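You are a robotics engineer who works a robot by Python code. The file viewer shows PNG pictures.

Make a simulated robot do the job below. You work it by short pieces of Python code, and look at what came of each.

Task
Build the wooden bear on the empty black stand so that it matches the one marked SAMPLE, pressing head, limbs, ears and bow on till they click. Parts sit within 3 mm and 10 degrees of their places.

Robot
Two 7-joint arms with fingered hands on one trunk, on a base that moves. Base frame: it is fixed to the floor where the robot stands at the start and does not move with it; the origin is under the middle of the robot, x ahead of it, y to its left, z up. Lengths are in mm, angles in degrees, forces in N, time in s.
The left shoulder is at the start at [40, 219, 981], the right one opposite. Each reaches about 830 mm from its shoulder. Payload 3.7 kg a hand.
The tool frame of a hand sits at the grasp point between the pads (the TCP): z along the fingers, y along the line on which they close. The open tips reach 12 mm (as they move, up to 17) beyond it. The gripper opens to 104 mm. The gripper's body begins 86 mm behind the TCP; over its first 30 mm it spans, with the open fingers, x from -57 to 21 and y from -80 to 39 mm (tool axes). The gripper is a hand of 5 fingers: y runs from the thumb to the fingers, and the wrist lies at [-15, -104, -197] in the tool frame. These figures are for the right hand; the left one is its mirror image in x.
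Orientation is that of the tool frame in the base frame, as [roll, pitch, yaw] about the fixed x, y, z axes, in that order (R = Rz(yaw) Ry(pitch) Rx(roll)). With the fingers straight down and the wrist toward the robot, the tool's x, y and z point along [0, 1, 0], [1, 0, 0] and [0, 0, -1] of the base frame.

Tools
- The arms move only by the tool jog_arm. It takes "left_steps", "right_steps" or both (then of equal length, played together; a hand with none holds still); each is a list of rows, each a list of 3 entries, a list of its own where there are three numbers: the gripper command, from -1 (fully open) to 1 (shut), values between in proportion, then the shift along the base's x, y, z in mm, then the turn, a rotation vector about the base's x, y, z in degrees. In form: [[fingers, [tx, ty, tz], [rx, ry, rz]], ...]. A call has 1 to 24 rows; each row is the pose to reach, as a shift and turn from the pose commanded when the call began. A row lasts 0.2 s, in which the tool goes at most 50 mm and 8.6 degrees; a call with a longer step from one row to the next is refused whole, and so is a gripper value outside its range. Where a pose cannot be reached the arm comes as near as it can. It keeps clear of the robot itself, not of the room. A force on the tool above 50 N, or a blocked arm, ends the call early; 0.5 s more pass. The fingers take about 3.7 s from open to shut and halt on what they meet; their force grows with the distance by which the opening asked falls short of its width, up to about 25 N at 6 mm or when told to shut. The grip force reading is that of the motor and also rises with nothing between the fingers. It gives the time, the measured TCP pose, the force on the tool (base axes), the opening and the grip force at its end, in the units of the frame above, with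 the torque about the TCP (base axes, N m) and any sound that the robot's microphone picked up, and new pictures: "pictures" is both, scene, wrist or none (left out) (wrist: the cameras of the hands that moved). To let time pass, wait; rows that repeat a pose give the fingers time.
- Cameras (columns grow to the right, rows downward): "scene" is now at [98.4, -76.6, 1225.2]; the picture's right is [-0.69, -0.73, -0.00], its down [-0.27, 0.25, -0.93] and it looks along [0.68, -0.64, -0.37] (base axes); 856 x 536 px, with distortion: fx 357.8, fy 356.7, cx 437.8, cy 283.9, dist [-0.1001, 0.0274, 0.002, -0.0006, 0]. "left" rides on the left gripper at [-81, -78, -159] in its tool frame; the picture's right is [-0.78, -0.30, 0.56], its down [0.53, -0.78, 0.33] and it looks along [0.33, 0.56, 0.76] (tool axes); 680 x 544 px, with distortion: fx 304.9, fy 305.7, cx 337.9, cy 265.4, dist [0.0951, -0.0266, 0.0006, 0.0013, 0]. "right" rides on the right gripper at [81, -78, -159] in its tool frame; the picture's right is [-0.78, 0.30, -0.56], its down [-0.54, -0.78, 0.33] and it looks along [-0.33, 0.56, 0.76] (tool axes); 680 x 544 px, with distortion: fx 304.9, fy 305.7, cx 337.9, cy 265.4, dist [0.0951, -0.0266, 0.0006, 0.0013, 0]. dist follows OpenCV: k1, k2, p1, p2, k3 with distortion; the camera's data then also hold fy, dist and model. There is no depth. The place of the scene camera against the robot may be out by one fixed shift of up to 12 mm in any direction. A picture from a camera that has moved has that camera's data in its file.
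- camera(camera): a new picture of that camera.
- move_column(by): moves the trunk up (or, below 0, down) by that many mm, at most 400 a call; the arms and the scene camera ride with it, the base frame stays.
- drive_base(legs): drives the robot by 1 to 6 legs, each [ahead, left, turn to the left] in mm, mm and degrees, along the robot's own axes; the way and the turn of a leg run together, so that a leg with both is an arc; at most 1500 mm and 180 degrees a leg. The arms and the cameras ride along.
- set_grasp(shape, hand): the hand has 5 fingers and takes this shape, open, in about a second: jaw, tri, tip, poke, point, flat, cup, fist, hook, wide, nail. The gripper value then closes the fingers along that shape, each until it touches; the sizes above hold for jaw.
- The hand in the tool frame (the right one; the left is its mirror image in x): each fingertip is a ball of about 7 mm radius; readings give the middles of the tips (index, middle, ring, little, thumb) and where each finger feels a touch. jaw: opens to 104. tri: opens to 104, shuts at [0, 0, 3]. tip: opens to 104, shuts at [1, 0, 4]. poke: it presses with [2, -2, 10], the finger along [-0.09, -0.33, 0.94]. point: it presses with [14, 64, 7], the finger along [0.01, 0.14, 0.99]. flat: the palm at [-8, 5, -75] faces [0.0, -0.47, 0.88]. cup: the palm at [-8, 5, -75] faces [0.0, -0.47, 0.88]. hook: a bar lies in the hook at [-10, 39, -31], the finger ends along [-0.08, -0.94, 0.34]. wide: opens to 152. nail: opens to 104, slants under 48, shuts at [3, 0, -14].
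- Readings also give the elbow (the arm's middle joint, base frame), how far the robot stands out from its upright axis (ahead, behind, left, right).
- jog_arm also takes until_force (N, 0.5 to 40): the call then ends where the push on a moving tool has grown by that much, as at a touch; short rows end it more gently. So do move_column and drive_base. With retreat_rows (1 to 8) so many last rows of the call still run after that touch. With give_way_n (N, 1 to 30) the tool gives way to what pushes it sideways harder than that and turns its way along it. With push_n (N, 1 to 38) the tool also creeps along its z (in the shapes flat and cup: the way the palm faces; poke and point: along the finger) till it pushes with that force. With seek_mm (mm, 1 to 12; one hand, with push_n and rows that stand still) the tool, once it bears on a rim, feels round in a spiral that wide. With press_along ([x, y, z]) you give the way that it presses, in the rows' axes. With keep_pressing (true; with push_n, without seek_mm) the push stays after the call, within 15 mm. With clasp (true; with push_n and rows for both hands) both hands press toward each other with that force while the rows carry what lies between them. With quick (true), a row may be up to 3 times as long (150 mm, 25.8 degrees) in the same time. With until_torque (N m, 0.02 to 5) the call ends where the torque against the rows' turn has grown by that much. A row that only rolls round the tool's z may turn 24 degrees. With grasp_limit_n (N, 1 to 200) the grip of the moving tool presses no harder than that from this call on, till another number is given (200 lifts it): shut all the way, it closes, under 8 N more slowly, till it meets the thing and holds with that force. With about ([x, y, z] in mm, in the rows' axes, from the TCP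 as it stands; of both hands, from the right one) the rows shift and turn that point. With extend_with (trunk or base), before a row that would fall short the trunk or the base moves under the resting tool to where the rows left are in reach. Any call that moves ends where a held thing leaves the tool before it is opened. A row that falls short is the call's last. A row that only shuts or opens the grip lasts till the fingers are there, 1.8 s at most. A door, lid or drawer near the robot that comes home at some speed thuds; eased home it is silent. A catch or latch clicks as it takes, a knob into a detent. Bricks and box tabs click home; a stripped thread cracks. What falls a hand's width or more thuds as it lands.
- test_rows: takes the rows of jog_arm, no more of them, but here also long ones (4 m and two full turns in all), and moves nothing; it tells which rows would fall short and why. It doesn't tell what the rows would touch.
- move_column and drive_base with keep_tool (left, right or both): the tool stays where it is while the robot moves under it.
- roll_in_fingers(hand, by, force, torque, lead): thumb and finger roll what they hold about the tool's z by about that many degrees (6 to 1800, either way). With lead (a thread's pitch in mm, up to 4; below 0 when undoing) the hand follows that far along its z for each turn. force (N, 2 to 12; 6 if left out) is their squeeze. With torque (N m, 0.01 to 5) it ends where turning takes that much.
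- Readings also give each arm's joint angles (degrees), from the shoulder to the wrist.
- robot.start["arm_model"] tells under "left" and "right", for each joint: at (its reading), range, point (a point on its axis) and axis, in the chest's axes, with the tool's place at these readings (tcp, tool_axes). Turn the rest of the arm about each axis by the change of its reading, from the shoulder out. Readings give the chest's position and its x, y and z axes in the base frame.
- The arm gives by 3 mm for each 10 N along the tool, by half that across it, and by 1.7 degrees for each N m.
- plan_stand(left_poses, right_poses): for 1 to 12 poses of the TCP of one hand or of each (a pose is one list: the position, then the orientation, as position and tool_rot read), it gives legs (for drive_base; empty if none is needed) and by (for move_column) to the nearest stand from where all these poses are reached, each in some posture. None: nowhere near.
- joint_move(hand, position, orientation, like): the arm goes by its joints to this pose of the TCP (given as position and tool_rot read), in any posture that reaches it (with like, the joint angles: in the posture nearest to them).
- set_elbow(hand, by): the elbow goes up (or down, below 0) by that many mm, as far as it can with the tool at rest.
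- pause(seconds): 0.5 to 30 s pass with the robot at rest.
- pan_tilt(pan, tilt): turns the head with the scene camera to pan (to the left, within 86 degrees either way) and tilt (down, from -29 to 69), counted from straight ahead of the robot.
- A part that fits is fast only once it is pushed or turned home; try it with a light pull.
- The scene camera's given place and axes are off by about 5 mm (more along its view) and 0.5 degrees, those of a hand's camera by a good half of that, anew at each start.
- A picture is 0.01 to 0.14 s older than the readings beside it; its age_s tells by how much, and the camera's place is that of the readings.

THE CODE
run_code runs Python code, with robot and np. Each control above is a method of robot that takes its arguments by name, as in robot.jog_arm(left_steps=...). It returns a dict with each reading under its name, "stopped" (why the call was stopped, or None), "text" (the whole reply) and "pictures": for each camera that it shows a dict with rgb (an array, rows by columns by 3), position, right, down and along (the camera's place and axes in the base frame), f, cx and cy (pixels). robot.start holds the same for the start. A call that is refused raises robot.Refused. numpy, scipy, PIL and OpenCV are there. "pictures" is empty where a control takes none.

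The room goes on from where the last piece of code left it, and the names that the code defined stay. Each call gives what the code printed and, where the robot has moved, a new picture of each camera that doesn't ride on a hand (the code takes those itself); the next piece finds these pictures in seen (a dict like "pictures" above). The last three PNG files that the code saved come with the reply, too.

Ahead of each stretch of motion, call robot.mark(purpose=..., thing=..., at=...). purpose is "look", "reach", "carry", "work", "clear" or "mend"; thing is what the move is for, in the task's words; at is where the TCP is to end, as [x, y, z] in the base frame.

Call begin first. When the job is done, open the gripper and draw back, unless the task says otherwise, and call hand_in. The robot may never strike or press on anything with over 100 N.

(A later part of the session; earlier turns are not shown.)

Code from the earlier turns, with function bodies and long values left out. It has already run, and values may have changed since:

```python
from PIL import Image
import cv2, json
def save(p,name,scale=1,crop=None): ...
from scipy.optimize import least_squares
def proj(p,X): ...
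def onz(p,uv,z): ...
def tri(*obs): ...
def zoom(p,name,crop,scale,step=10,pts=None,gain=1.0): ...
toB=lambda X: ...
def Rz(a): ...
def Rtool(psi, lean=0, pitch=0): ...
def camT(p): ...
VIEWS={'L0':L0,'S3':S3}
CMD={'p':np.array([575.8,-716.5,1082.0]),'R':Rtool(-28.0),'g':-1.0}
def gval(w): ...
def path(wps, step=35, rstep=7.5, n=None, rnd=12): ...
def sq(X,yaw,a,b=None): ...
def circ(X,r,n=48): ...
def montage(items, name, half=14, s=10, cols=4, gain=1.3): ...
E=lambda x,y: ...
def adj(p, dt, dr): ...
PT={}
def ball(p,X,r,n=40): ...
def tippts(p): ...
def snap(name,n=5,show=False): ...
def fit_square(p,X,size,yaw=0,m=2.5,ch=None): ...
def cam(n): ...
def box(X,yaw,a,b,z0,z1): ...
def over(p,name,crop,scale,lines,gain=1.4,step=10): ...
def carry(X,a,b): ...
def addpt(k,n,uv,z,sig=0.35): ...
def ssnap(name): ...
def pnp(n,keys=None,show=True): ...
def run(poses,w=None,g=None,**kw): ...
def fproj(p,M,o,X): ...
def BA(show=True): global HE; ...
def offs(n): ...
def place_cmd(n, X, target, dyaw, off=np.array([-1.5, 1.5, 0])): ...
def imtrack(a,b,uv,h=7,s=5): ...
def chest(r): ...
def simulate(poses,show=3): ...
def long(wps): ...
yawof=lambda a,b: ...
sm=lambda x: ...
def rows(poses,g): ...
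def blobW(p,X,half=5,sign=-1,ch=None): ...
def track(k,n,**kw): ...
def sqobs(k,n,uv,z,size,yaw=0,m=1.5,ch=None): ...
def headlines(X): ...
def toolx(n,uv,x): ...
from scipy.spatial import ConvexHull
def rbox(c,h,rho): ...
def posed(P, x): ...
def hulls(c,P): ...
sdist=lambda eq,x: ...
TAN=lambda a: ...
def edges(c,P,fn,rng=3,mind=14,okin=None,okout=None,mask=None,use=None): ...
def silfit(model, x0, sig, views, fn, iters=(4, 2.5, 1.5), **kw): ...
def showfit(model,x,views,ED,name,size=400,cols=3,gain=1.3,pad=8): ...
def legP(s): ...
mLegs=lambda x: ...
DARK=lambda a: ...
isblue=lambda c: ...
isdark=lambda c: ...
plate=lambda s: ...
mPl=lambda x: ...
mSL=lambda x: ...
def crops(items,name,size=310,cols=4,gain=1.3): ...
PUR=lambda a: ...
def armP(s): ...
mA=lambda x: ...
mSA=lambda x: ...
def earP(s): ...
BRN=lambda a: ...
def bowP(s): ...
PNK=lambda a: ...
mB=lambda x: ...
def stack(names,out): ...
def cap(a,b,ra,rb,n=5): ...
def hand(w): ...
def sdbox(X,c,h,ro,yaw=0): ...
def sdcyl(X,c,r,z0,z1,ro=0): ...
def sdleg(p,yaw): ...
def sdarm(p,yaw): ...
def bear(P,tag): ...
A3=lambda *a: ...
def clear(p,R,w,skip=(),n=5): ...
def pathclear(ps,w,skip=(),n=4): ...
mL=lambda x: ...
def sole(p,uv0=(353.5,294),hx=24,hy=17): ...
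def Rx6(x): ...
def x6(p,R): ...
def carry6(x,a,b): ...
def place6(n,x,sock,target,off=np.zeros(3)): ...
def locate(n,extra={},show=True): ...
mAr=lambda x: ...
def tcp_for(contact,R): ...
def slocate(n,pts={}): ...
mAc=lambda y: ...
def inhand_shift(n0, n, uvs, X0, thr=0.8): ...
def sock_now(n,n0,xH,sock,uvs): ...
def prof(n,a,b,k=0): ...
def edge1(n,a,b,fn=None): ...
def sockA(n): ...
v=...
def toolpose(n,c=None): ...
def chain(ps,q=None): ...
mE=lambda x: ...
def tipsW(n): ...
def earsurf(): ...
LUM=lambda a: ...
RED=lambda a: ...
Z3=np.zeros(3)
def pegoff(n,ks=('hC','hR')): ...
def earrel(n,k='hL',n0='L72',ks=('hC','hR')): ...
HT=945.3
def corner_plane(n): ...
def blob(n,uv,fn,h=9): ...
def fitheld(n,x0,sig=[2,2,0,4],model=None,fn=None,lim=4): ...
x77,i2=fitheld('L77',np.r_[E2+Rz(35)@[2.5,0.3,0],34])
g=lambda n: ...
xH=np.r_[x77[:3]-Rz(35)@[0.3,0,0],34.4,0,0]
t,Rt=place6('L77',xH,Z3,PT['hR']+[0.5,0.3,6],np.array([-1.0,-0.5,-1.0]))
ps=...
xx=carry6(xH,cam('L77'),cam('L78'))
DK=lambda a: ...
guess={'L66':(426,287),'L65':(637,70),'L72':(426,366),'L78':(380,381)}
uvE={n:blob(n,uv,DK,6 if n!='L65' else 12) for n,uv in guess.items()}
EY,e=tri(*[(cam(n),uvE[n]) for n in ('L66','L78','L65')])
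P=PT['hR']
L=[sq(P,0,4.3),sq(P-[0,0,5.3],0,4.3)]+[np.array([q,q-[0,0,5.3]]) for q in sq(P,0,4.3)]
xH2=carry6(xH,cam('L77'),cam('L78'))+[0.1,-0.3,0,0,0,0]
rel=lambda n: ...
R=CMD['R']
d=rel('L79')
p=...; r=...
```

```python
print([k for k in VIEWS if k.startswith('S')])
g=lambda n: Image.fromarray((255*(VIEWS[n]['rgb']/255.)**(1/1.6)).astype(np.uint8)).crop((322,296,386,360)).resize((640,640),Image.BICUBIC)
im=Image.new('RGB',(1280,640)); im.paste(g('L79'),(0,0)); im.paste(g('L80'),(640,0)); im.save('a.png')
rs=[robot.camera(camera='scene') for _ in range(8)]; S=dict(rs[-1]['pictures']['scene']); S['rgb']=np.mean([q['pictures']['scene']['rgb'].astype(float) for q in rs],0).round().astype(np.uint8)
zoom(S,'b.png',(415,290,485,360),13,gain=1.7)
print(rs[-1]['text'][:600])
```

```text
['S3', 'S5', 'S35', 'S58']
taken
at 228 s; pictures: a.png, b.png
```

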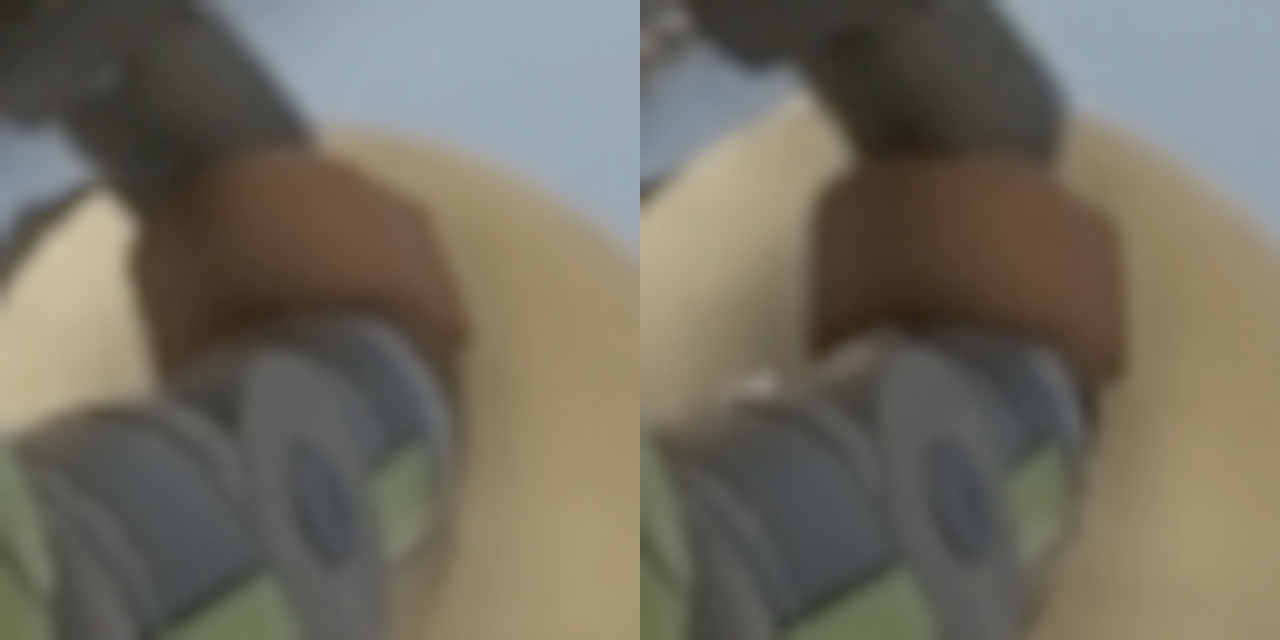

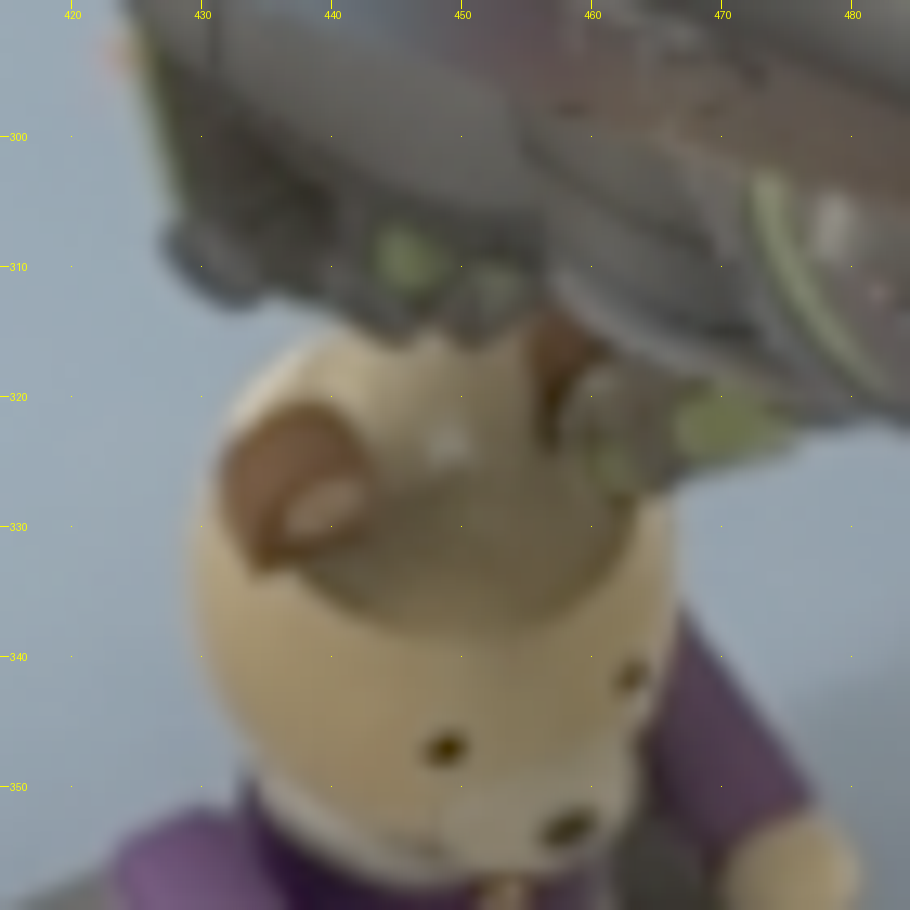

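```python
def fit6(n,x0,touch,model=None,T=10.9,sig=(4,4,4,25,25,25),fn=None,lim=4,name='t.png',rngs=(3,2,1.5),grow=0.0):
    model=model or mE; c=cam(n); p,R=toolpose(n); TW=np.array(touch)@R.T+p; x0=np.array(x0,float); x=x0.copy()
    fn=fn or (lambda a:300*(a[...,0]-a[...,1])/(a.sum(-1)/3+10)-0.4*a[...,1])
    for rng in rngs:
        ctr=proj(c,x[:3]+Rx6(x)@[0,0,10])[0]; th=proj(c,tipsW(n)[1])[0]; dr=(th-ctr)/np.linalg.norm(th-ctr)
        ED=edges(c,model(x)[0],fn,rng,mask=lambda q:(q-ctr)@dr<lim,mind=10)
        def f(y):
            z=x0+y-1; res=[(y-1)/np.array(sig)]
            for (V,eq),pts in zip(hulls(c,model(z)[0]),ED):
                if len(pts): res.append((sdist(eq,pts)-grow)/0.4)
            q=(TW-z[:3])@Rx6(z); res.append([q[:,0].mean()/0.5])
            return np.concatenate(res)
        s=least_squares(f,x-x0+1,loss='soft_l1',diff_step=2e-3,max_nfev=25); x=x0+s.x-1
    sd=np.sqrt(np.diag(np.linalg.inv(s.jac.T@s.jac)))
    print(n,x,'sd',sd,'cost',round(s.cost,1),'touch in part',((TW-x[:3])@Rx6(x)).tolist().__repr__()[:0],((TW-x[:3])@Rx6(x)).round(1).tolist())
    showfit(model,x,[(c,[0])],[[ED]],name,size=620,cols=1,gain=1.6); return x,Image.open(name).copy()
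x79,i1=fit6('L79',carry6(xH2,cam('L78'),cam('L79')),[[-1.0,6.9,2.7],[-0.8,-3.8,2.1]],lim=7)
x0=carry6(xH2,cam('L78'),cam('L80'))
x80,i2=fit6('L80',x0+[0,-2.5,0,-18,0,0],[[-7,6.3,2.5],[-1.9,-3.6,3.3]],lim=7)
x78,i3=fit6('L78',xH2,[[-1.0,6.9,2.7],[-0.8,-3.8,2.1]],lim=7)
im=Image.new('RGB',(1240,620)); im.paste(i1,(0,0)); im.paste(i2,(620,0)); im.save('a.png')
over(cam('L80'),'b.png',(335,305,385,355),18,L,gain=1.7)
print(x0)
```

```text
L79 [ 556.8 -762.6  952.2    3.8    3.9    2.5] sd [0.8 0.4 0.8 2.4 1.8 2.8] cost 7.9 touch in part  [[5.1, 0.0, 12.5], [-5.6, 0.4, 11.7]]
L80 [ 557.2 -762.5  943.9  -10.4    8.     5.2] sd [0.8 0.4 0.9 2.8 1.9 2.7] cost 9.2 touch in part  [[5.0, -2.5, 13.9], [-5.5, 0.0, 11.0]]
L78 [ 558.9 -762.4  955.7    5.1    4.1    2.6] sd [0.9 0.5 1.  2.6 1.9 2.8] cost 11.5 touch in part  [[4.9, -0.1, 12.7], [-5.8, 0.5, 11.8]]
[ 558.  -760.9  944.2    0.2   -0.     0.2]
at 228 s; pictures: t.png, a.png, b.png
```

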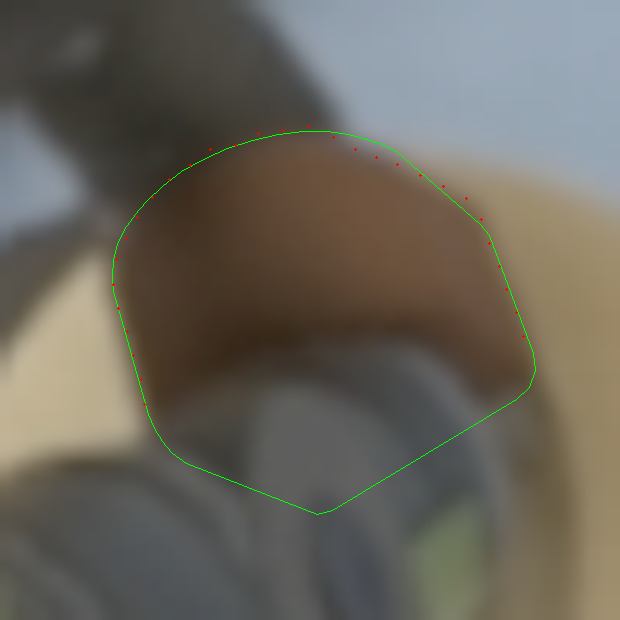

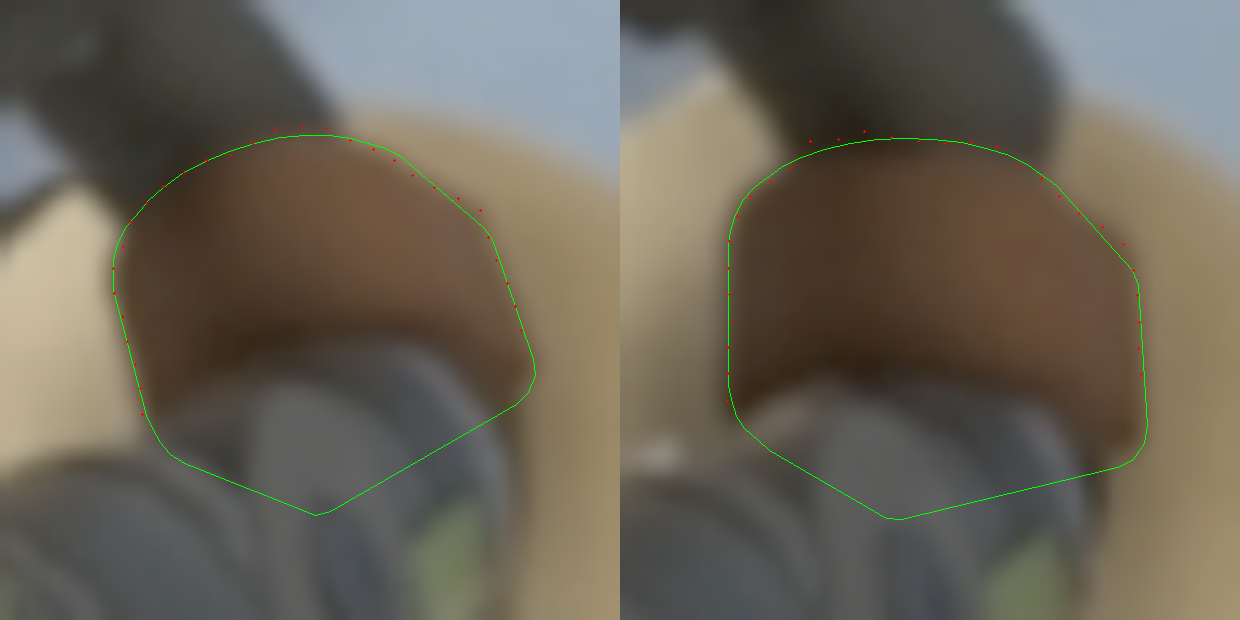

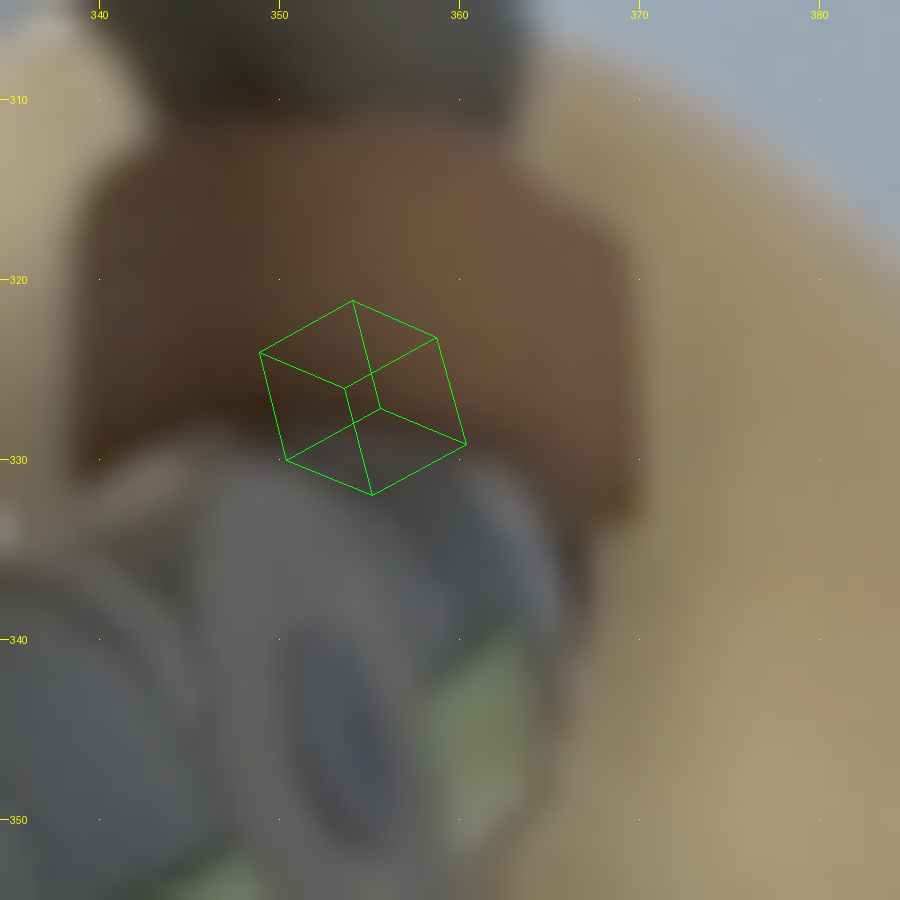

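```python
ssnap('S80'); cs=slocate('S80')
def outl(c,model,x):
    P=model(np.array(x,float))[0]; out=[]
    for q in P:
        h=ConvexHull(proj(c,q)); out.append(q[np.r_[h.vertices,h.vertices[0]]])
    return out
from scipy.spatial import ConvexHull
v=cam('L80')['position']-x80[:3]; xu=x80.copy(); xu[:3]+=v*7/v[2]
over(cs,'t1.png',(425,305,475,355),12.5,outl(cs,mE,x80+[-0.5,-0.5,1.5,0,0,0])+outl(cs,mE,[558.3,-722.6,HT,0])+[sq(PT['hC'],0,4.3)],gain=1.7)
over(cs,'t2.png',(425,305,475,355),12.5,outl(cs,mE,xu)+outl(cs,mE,[558.3,-722.6,HT,0]),gain=1.7)
im=Image.new('RGB',(1250,625)); im.paste(Image.open('t1.png'),(0,0)); im.paste(Image.open('t2.png'),(625,0)); im.save('a.png')
import os; os.remove('t1.png'); os.remove('t2.png')
```

```text
Traceback (most recent call last):
  File "code125", line 1, in <module>
    ssnap('S80'); cs=slocate('S80')
    ~~~~~^^^^^^^
  File "code26", line 22, in ssnap
    sh=cv2.phaseCorrelate(g(VIEWS['S3']['rgb'])[380:500,260:560],g(p['rgb'])[380:500,260:560])[0]; q['cx']+=sh[0];q['cy']+=sh[1]; print('scene shift',np.round(sh,2)); ADJ[name]=q; return q
                          ~^^^^^^^^^^^^^^^^^^^^
  File "code123", line 2, in <lambda>
    g=lambda n: Image.fromarray((255*(VIEWS[n]['rgb']/255.)**(1/1.6)).astype(np.uint8)).crop((322,296,386,360)).resize((640,640),Image.BICUBIC)
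                                      ~~~~~^^^
TypeError: unhashable type: 'numpy.ndarray'
at 228 s; pictures: none, as the robot has not moved
```

```python
g=lambda a:cv2.cvtColor(a,cv2.COLOR_RGB2GRAY).astype('f')
from scipy.spatial import ConvexHull
import os
ssnap('S80'); cs=slocate('S80')
def outl(c,model,x):
    P=model(np.array(x,float))[0]; out=[]
    for q in P:
        h=ConvexHull(proj(c,q)); out.append(q[np.r_[h.vertices,h.vertices[0]]])
    return out
v=cam('L80')['position']-x80[:3]; xu=x80.copy(); xu[:3]+=v*7/v[2]
over(cs,'t1.png',(425,305,475,355),12.5,outl(cs,mE,x80+[-0.5,-0.5,1.5,0,0,0])+outl(cs,mE,[558.3,-722.6,HT,0])+[sq(PT['hC'],0,4.3)],gain=1.7)
over(cs,'t2.png',(425,305,475,355),12.5,outl(cs,mE,xu)+outl(cs,mE,[558.3,-722.6,HT,0]),gain=1.7)
im=Image.new('RGB',(1250,625)); im.paste(Image.open('t1.png'),(0,0)); im.paste(Image.open('t2.png'),(625,0)); im.save('a.png')
os.remove('t1.png'); os.remove('t2.png')
```

```text
scene shift [0.4 0.4]
at 228 s; pictures: a.png
```

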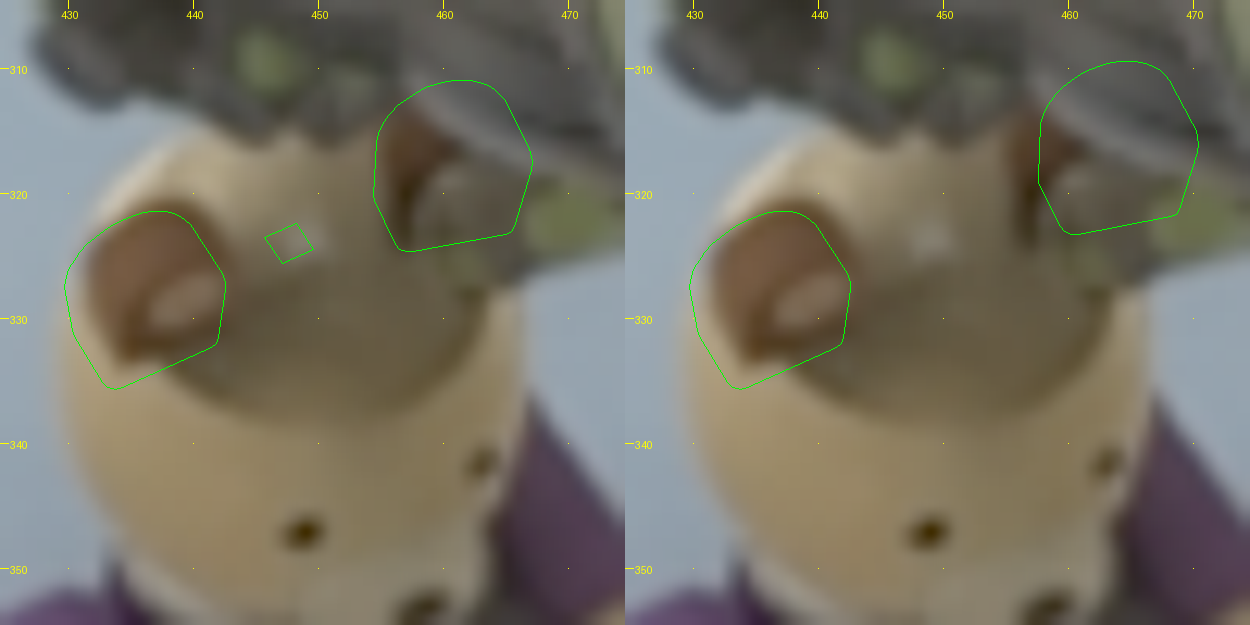

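```python
p=CMD['p'].copy(); R=CMD['R']
robot.mark(purpose='mend',thing='second ear',at=list(toB(p)))
r=run([(p,R)],w=25,pictures='none')
snap('L81'); locate('L81'); print(tipsW('L81')-[558.1,-761.8,HT])
showfit(mE,np.array([558.1,-761.8,HT,0]),[(cam('L80'),[0]),(cam('L81'),[0])],None,'a.png',size=640,cols=2,gain=1.6,pad=18)
```

```text
t 229.5 stopped: None | tcp [ 556.6 -762.   958.3] d [-1.  -1.2 -1.6] drot [ 0.1 -0.3  0.2] | F [ 0.9 -0.2  0.2] T [ 12. -34.  20.] gap 27.4 grip 0.0
   q [96.4, -1.3, -106.1, 103.1, 64.5, -104.7, 133.5] elbow [ 602.6 -535.6 1234.1] tips [[-1.2, 19.9, 3.3], [8.0, -3.6, -48.3], [25.1, -7.1, -56.6], [36.9, -7.6, -64.0], [-0.5, -21.6, 2.2]]
   > left_mean force: [-0.08, 0.72, 0.73]
   > left joints allow a turn about the tool's z of: [100.0, -50.0]
L81 pts {'spot': 0.1, 'dot': 0.1, 'dot2': 0.1, 'sp4': 0.2} edges {'plate': 84, 'splate': 50, 'legL': 83, 'legR': 100, 'armR': 36, 'armL': 34} tcp-read [-0.7  0.3 -0.2] tcp-cmd [-1.7 -0.8 -1.8]
[[ 17.9   0.   11.3]
 [-23.5  -1.2   8.6]]
at 230 s; pictures: scene, a.png
```

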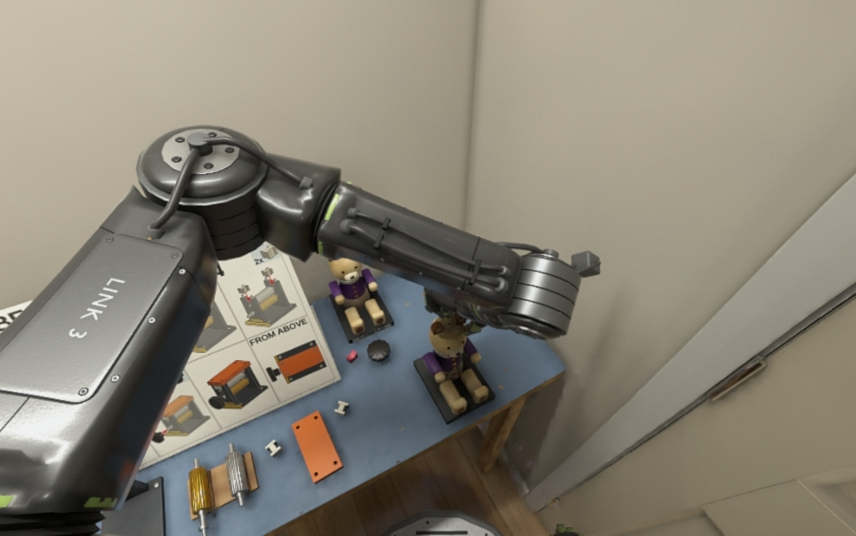

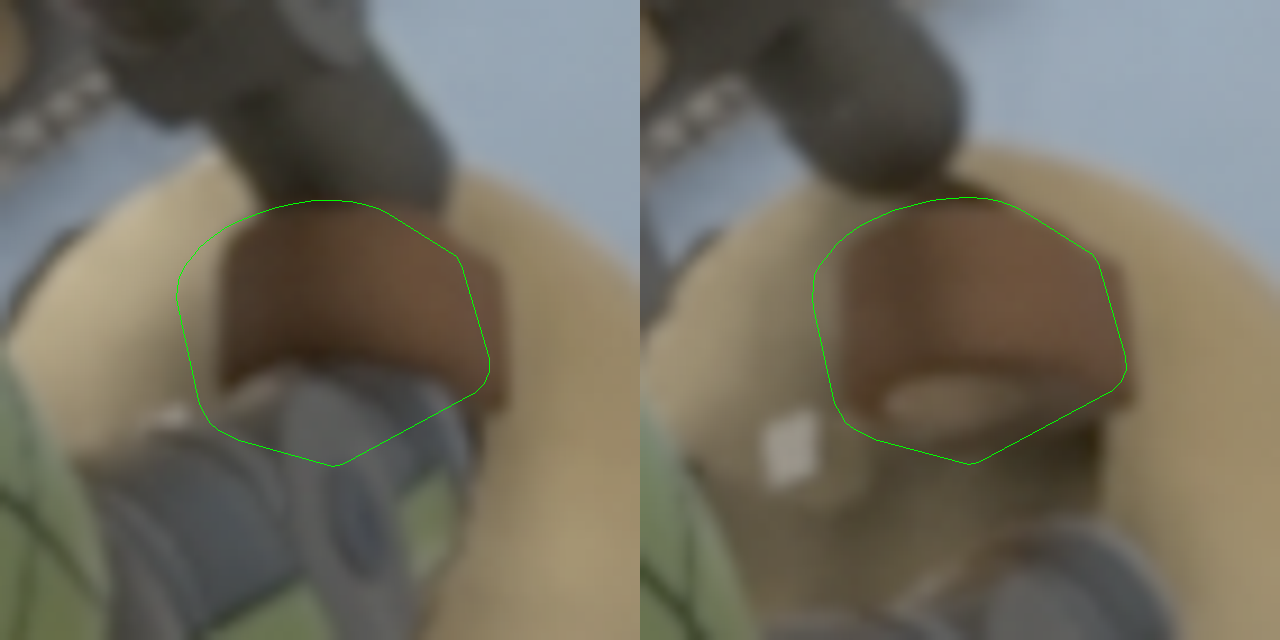

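```python
ims=[]
for n in ('L79','L80','L81'):
    LL=[sq(PT['hC'],0,4.3),sq(EY,0,2),np.array([[558.4+24*np.cos(a_),-742.2+24*np.sin(a_),HT] for a_ in np.linspace(0,2*np.pi,40)])]
    over(cam(n),'t.png',(305,290,425,420),3.5,LL,gain=1.6,step=20); ims.append(Image.open('t.png').copy())
im=Image.new('RGB',(1260,455)); [im.paste(q,(420*i,0)) for i,q in enumerate(ims)]; im.save('a.png')
montage([('hC',cam('L81'),PT['hC'],[sq(PT['hC'],0,4.3)])]+[(n,cam(n),EY,[]) for n in ('L79','L80','L81')],'b.png',half=7,s=20,cols=4,gain=1.6)
zoom(cam('L81'),'c.png',(320,295,385,360),14,gain=1.8)
```

```text
at 230 s; pictures: a.png, b.png, c.png
```

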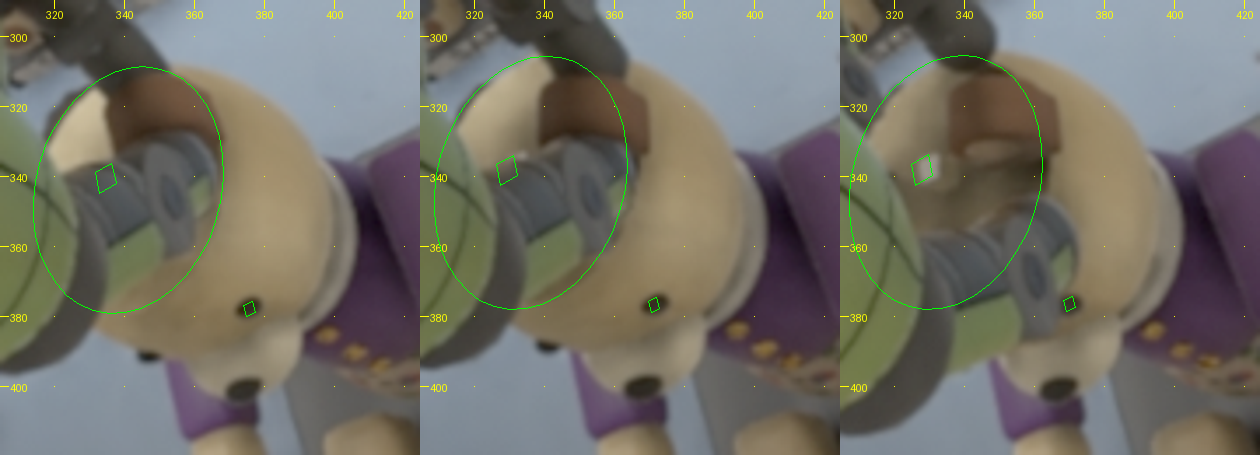

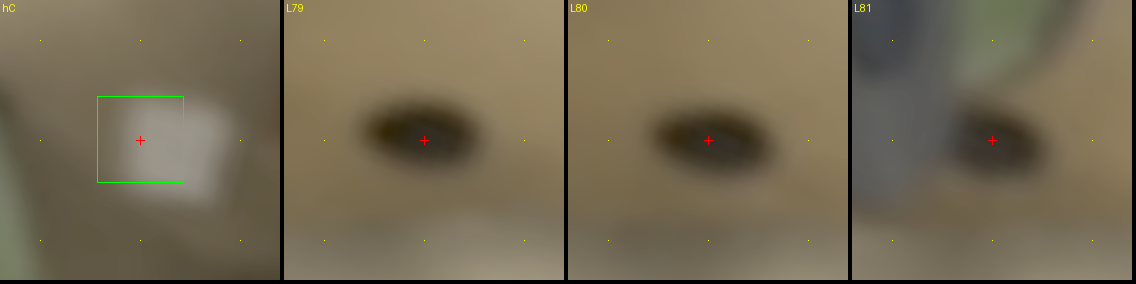

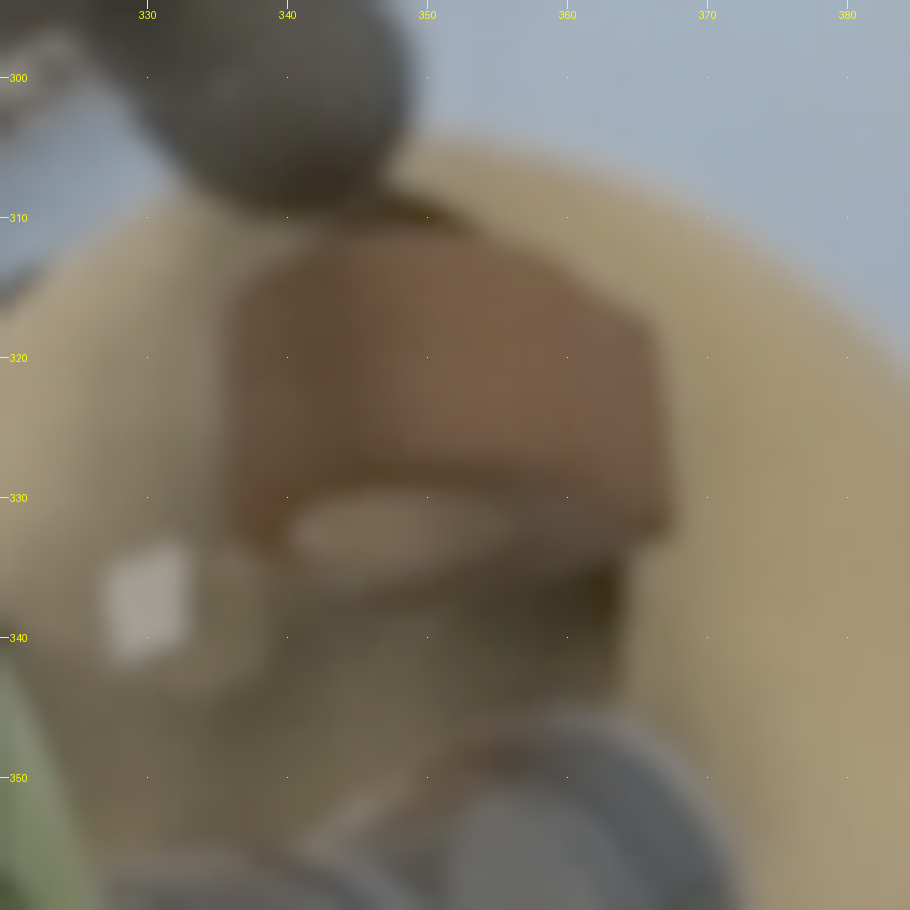

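```python
HUE=lambda a:400*(a[...,0]-a[...,1])/(a.sum(-1)/3+5)
vs=[(cam('L81'),[0])]
ims=[]
for sg in ([1.5,1.5,3,15,10,10],[3,3,3,15,0,0]):
    x,ED=silfit(mE,[557.8,-762.5,946,-10,0,0],sg,vs,HUE,iters=(3,2.5,2),mind=10); print(x)
    showfit(mE,x,vs,ED,'t.png',size=620,cols=1,gain=1.7); ims.append(Image.open('t.png').copy())
im=Image.new('RGB',(1240,620)); [im.paste(q,(620*i,0)) for i,q in enumerate(ims)]; im.save('a.png'); os.remove('t.png')
a_=HUE(VIEWS['L81']['rgb'].astype(float)); Image.fromarray(np.clip(a_*1.5,0,255).astype(np.uint8)).crop((320,295,385,360)).resize((650,650),Image.BICUBIC).save('b.png')
ssnap('S81'); cs=slocate('S81')
over(cs,'c.png',(425,305,475,355),16,outl(cs,mE,[558.1,-761.8,HT,0])+outl(cs,mE,[558.3,-722.6,HT,0])+[sq(PT['hC'],0,4.3)],gain=1.7)
```

```text
n 46 median|res| px 0.37
[ 558.2 -761.4  943.6   -7.4    5.1    0.2]
n 43 median|res| px 0.23
[ 559.7 -760.6  941.1   -8.     0.     0. ]
scene shift [0.1 0.7]
at 230 s; pictures: a.png, b.png, c.png
```

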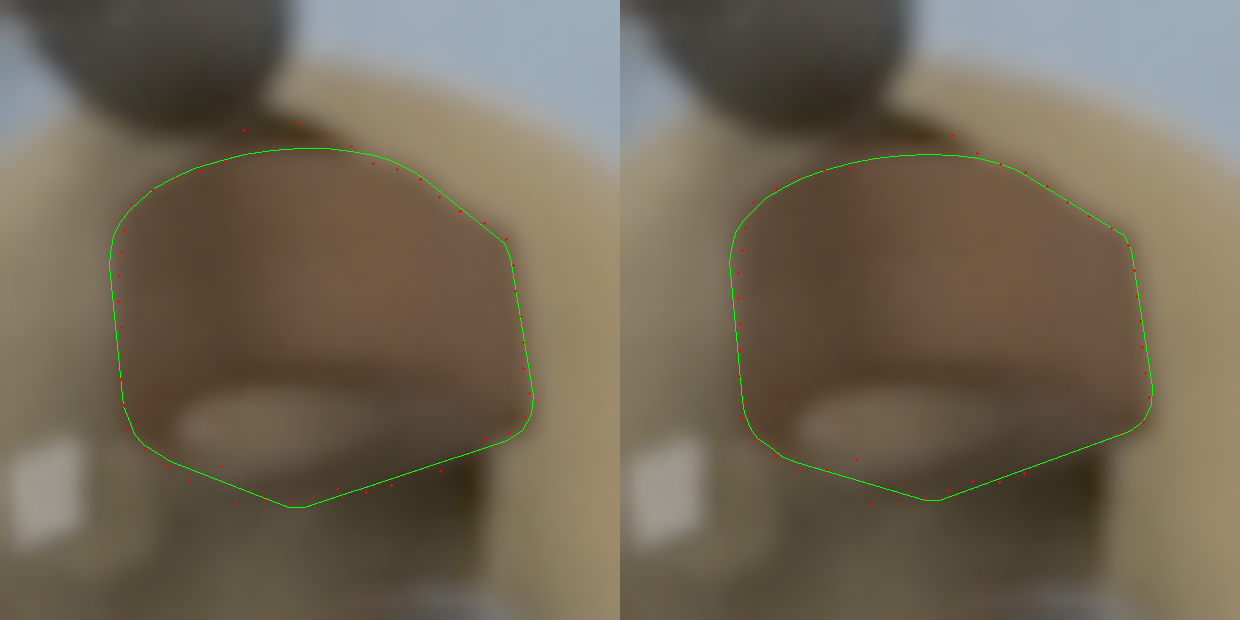

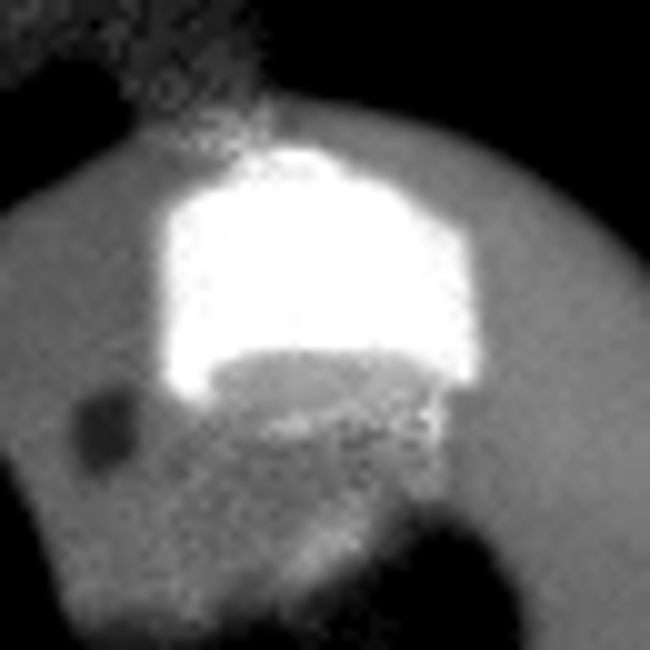

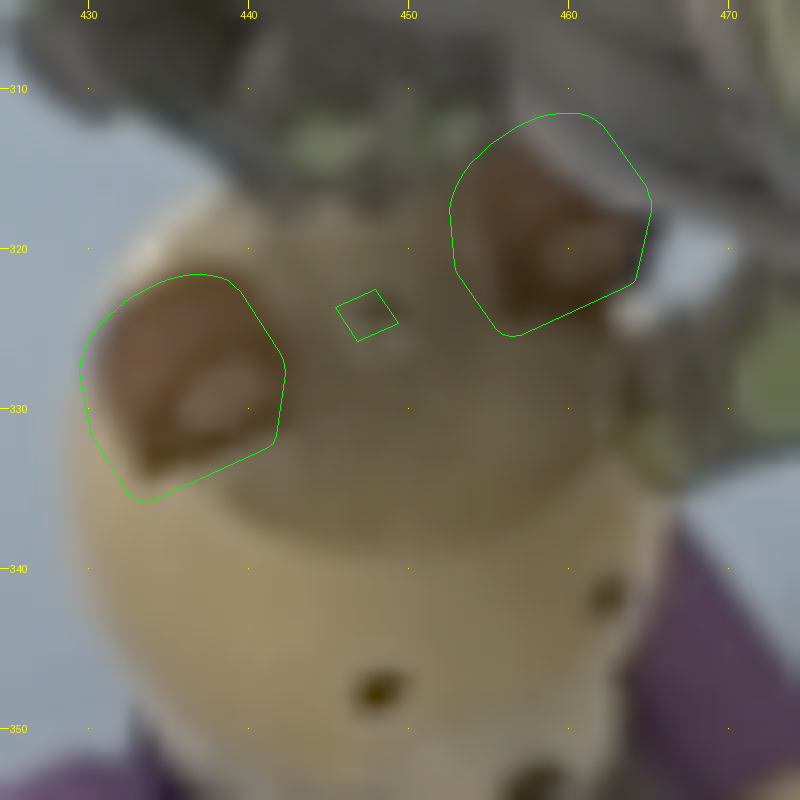

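```python
R=Rtool(0.5,-2,4); cE=np.array([557.3,-763.1,HT+11.8])
p=cE-R@[-0.7,0.2,3.0]-np.array([-1.5,-0.9,-2.0]); print(p-CMD['p'])
robot.mark(purpose='mend',thing='second ear',at=list(toB(p)))
r=run([(p,R)]*4,g=[gval(25),1,1,1],grasp_limit_n=12,pictures='none')
snap('L82'); locate('L82'); print(tipsW('L82')-[557.3,-763.1,HT])
showfit(mE,np.array([557.3,-763.0,HT,0]),[(cam('L81'),[0]),(cam('L82'),[0])],None,'a.png',size=640,cols=2,gain=1.6,pad=18)
```

```text
[ 0.8 -0.8  2.2]
t 232.2 stopped: None | tcp [ 557. -763.  962.] d [-1.4 -1.4 -0.1] drot [-0.3 -0.3 -0. ] | F [0.4 0.5 0.1] T [-34. -12. -10.] gap 6.2 grip 11.7
   q [96.8, 0.5, -105.5, 105.0, 63.4, -102.8, 132.3] elbow [ 605. -530. 1234.] tips [[-1.4, 7.5, 3.8], [7.8, -4.4, -55.3], [25.2, -7.0, -62.1], [36.4, -7.0, -68.8], [0.1, -13.1, 1.7]]
   > left_mean force: [0.89, 0.69, 0.12]
   > left_touch: [[-1.3, 3.3, 4.3], -, -, -, [0.4, -7.7, 2.6]]
   > left joints allow a turn about the tool's z of: [100.0, -60.0]
L82 pts {'spot': 0.1, 'dot': 0.1, 'dot2': 0.1, 'sp4': 0.1} edges {'plate': 83, 'splate': 50, 'legL': 83, 'legR': 99, 'armR': 33, 'armL': 37} tcp-read [-0.3  0.5 -0.4] tcp-cmd [-1.7 -0.9 -0.5]
[[  7.2  -0.7  13.1]
 [-13.5   0.6  13.7]]
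at 232 s; pictures: scene, a.png
```

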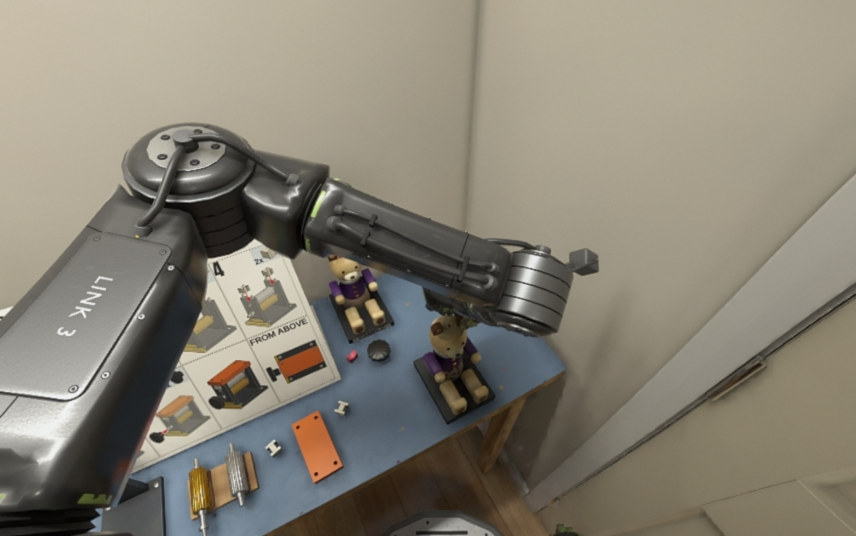

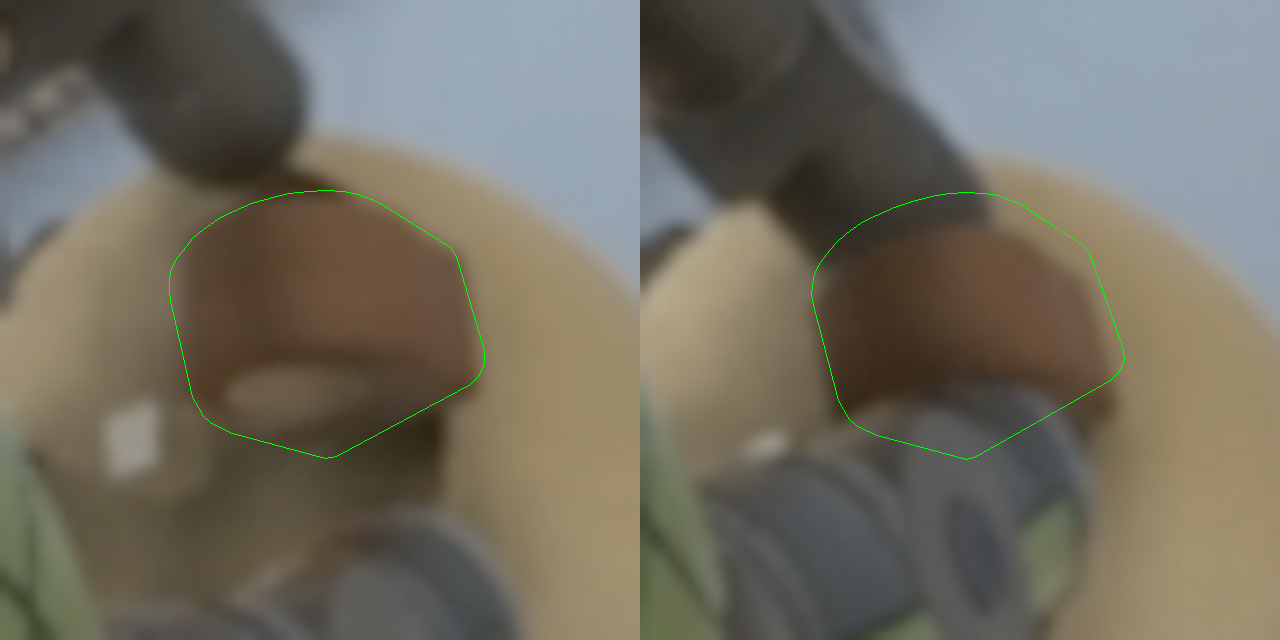

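```python
NS=onz(cam('L78'),blob('L78',(378,405),DK,8),918)
print(NS)
ns=('L78','L79','L80','L81','L82')
montage([(n,cam(n),EY,[]) for n in ns]+[(n,cam(n),NS,[]) for n in ns]+[(n,cam(n),PT['hC'],[sq(PT['hC'],0,4.3)]) for n in ns]+[(n,cam(n),np.array([521.5,-775.7,876]),[]) for n in ns],'a.png',half=10,s=12,cols=5,gain=1.6)
x82,i1=fit6('L82',[555.3,-763,HT,-5,0,0],[[-1.3,3.3,4.3],[0.4,-7.7,2.6]],lim=7,name='b.png')
save(VIEWS['L82'],'c.png',1.5)
```

```text
[ 520.4 -740.1  918. ]
L82 [ 554.2 -761.1  945.5   -2.3    8.6    3.9] sd [0.8 0.4 0.9 2.2 1.5 3. ] cost 10.8 touch in part  [[5.3, -0.5, 12.8], [-5.9, 0.7, 12.7]]
at 232 s; pictures: a.png, b.png, c.png
```

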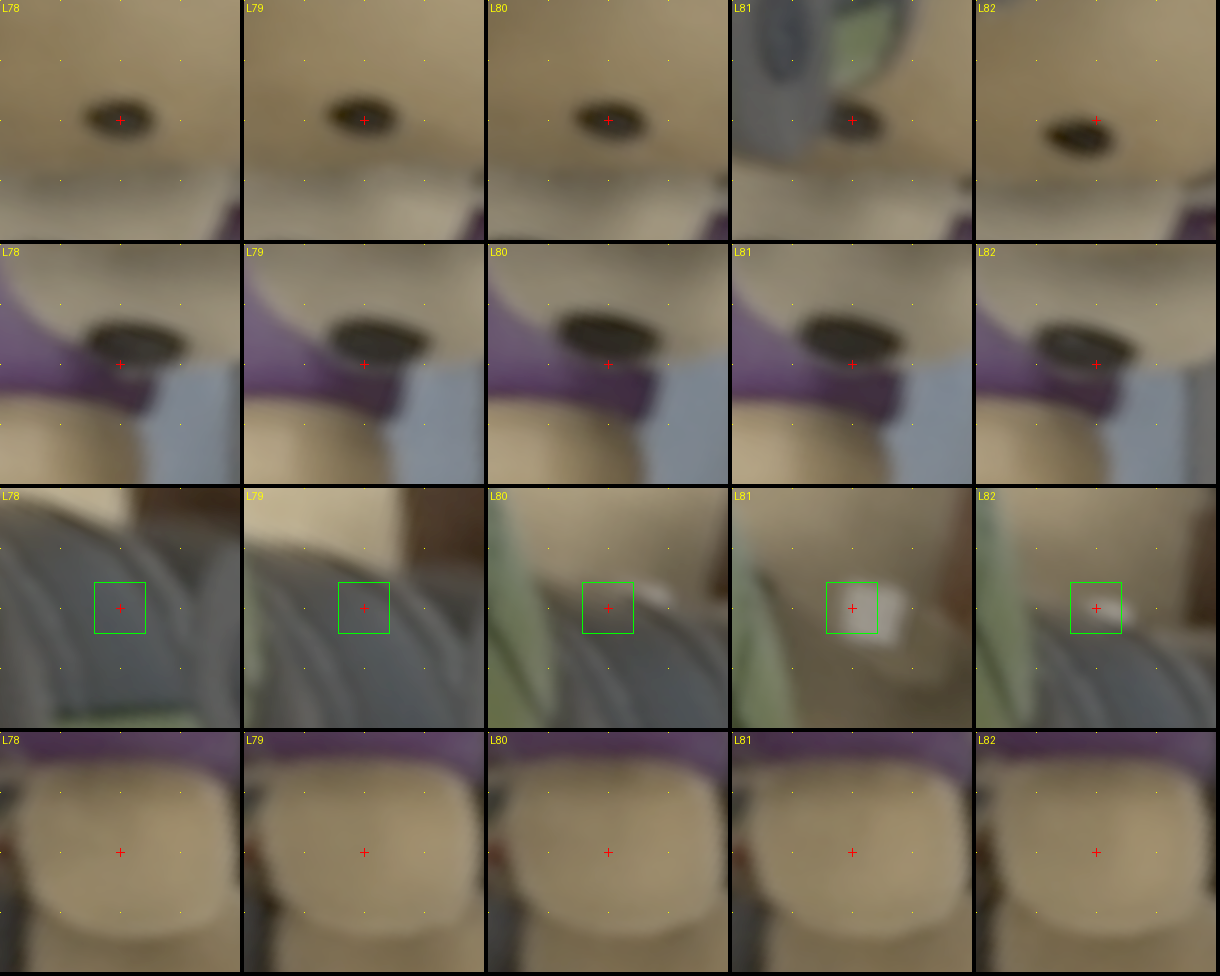

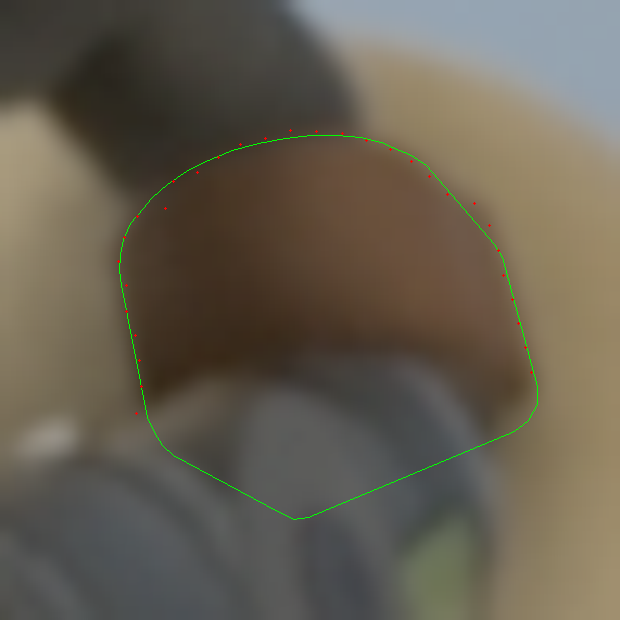

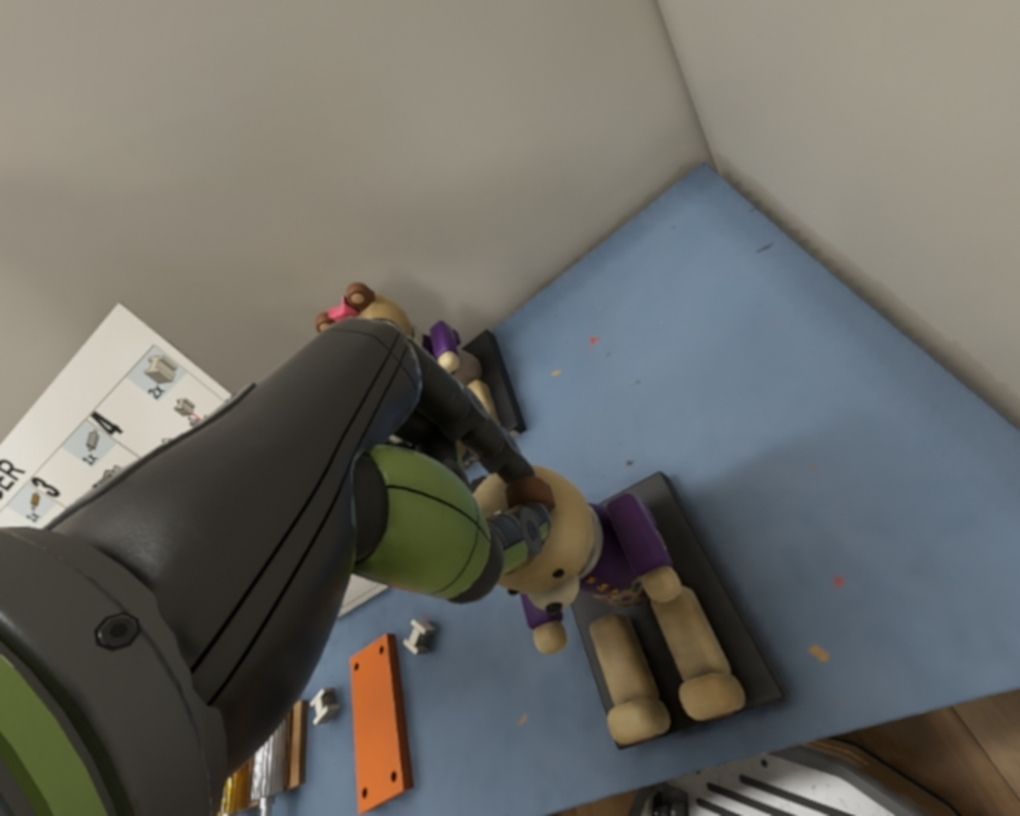

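```python
p=CMD['p']+[3.0,-0.2,-0.3]; R=Rz(2)@CMD['R']
robot.mark(purpose='mend',thing='second ear',at=list(toB(p)))
r=run([((p+CMD['p'])/2,Rz(1)@CMD['R']),(p,R)],until_force=3,pictures='none')
snap('L83'); locate('L83')
ns=('L78','L79','L81','L82','L83')
montage([(n,cam(n),EY,[]) for n in ns]+[(n,cam(n),NS,[]) for n in ns]+[(n,cam(n),PT['hC'],[sq(PT['hC'],0,4.3)]) for n in ns],'a.png',half=10,s=12,cols=5,gain=1.6)
showfit(mE,np.array([558.2,-761.8,HT,0]),[(cam('L82'),[0]),(cam('L83'),[0])],None,'b.png',size=640,cols=2,gain=1.6,pad=18)
```

```text
t 233.1 stopped: None | tcp [ 558.4 -762.8  961.7] d [-3.  -1.  -0.1] drot [-0.2 -0.1 -0. ] | F [ 0.2 -0.8  0.3] T [-10.  44.   0.] gap 6.8 grip 12.3
   q [96.5, 0.2, -105.4, 103.7, 64.1, -103.5, 133.0] elbow [ 605.9 -531.6 1235.1] tips [[-1.4, 7.5, 3.8], [7.9, -1.5, -58.4], [25.3, -4.5, -66.1], [37.3, -5.7, -69.7], [0.4, -13.3, 2.8]]
   > left_touch: [[-1.3, 3.0, 3.6], -, -, -, [-0.1, -7.9, 1.8]]
   > left joints allow a turn about the tool's z of: [100.0, -50.0]
L83 pts {'spot': 0.1, 'dot': 0.1, 'dot2': 0.1, 'sp4': 0.1} edges {'plate': 87, 'splate': 48, 'legL': 87, 'legR': 101, 'armR': 36, 'armL': 32} tcp-read [ 1.   0.1 -0.8] tcp-cmd [-2.1 -0.9 -0.9]
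at 233 s; pictures: scene, a.png, b.png
```

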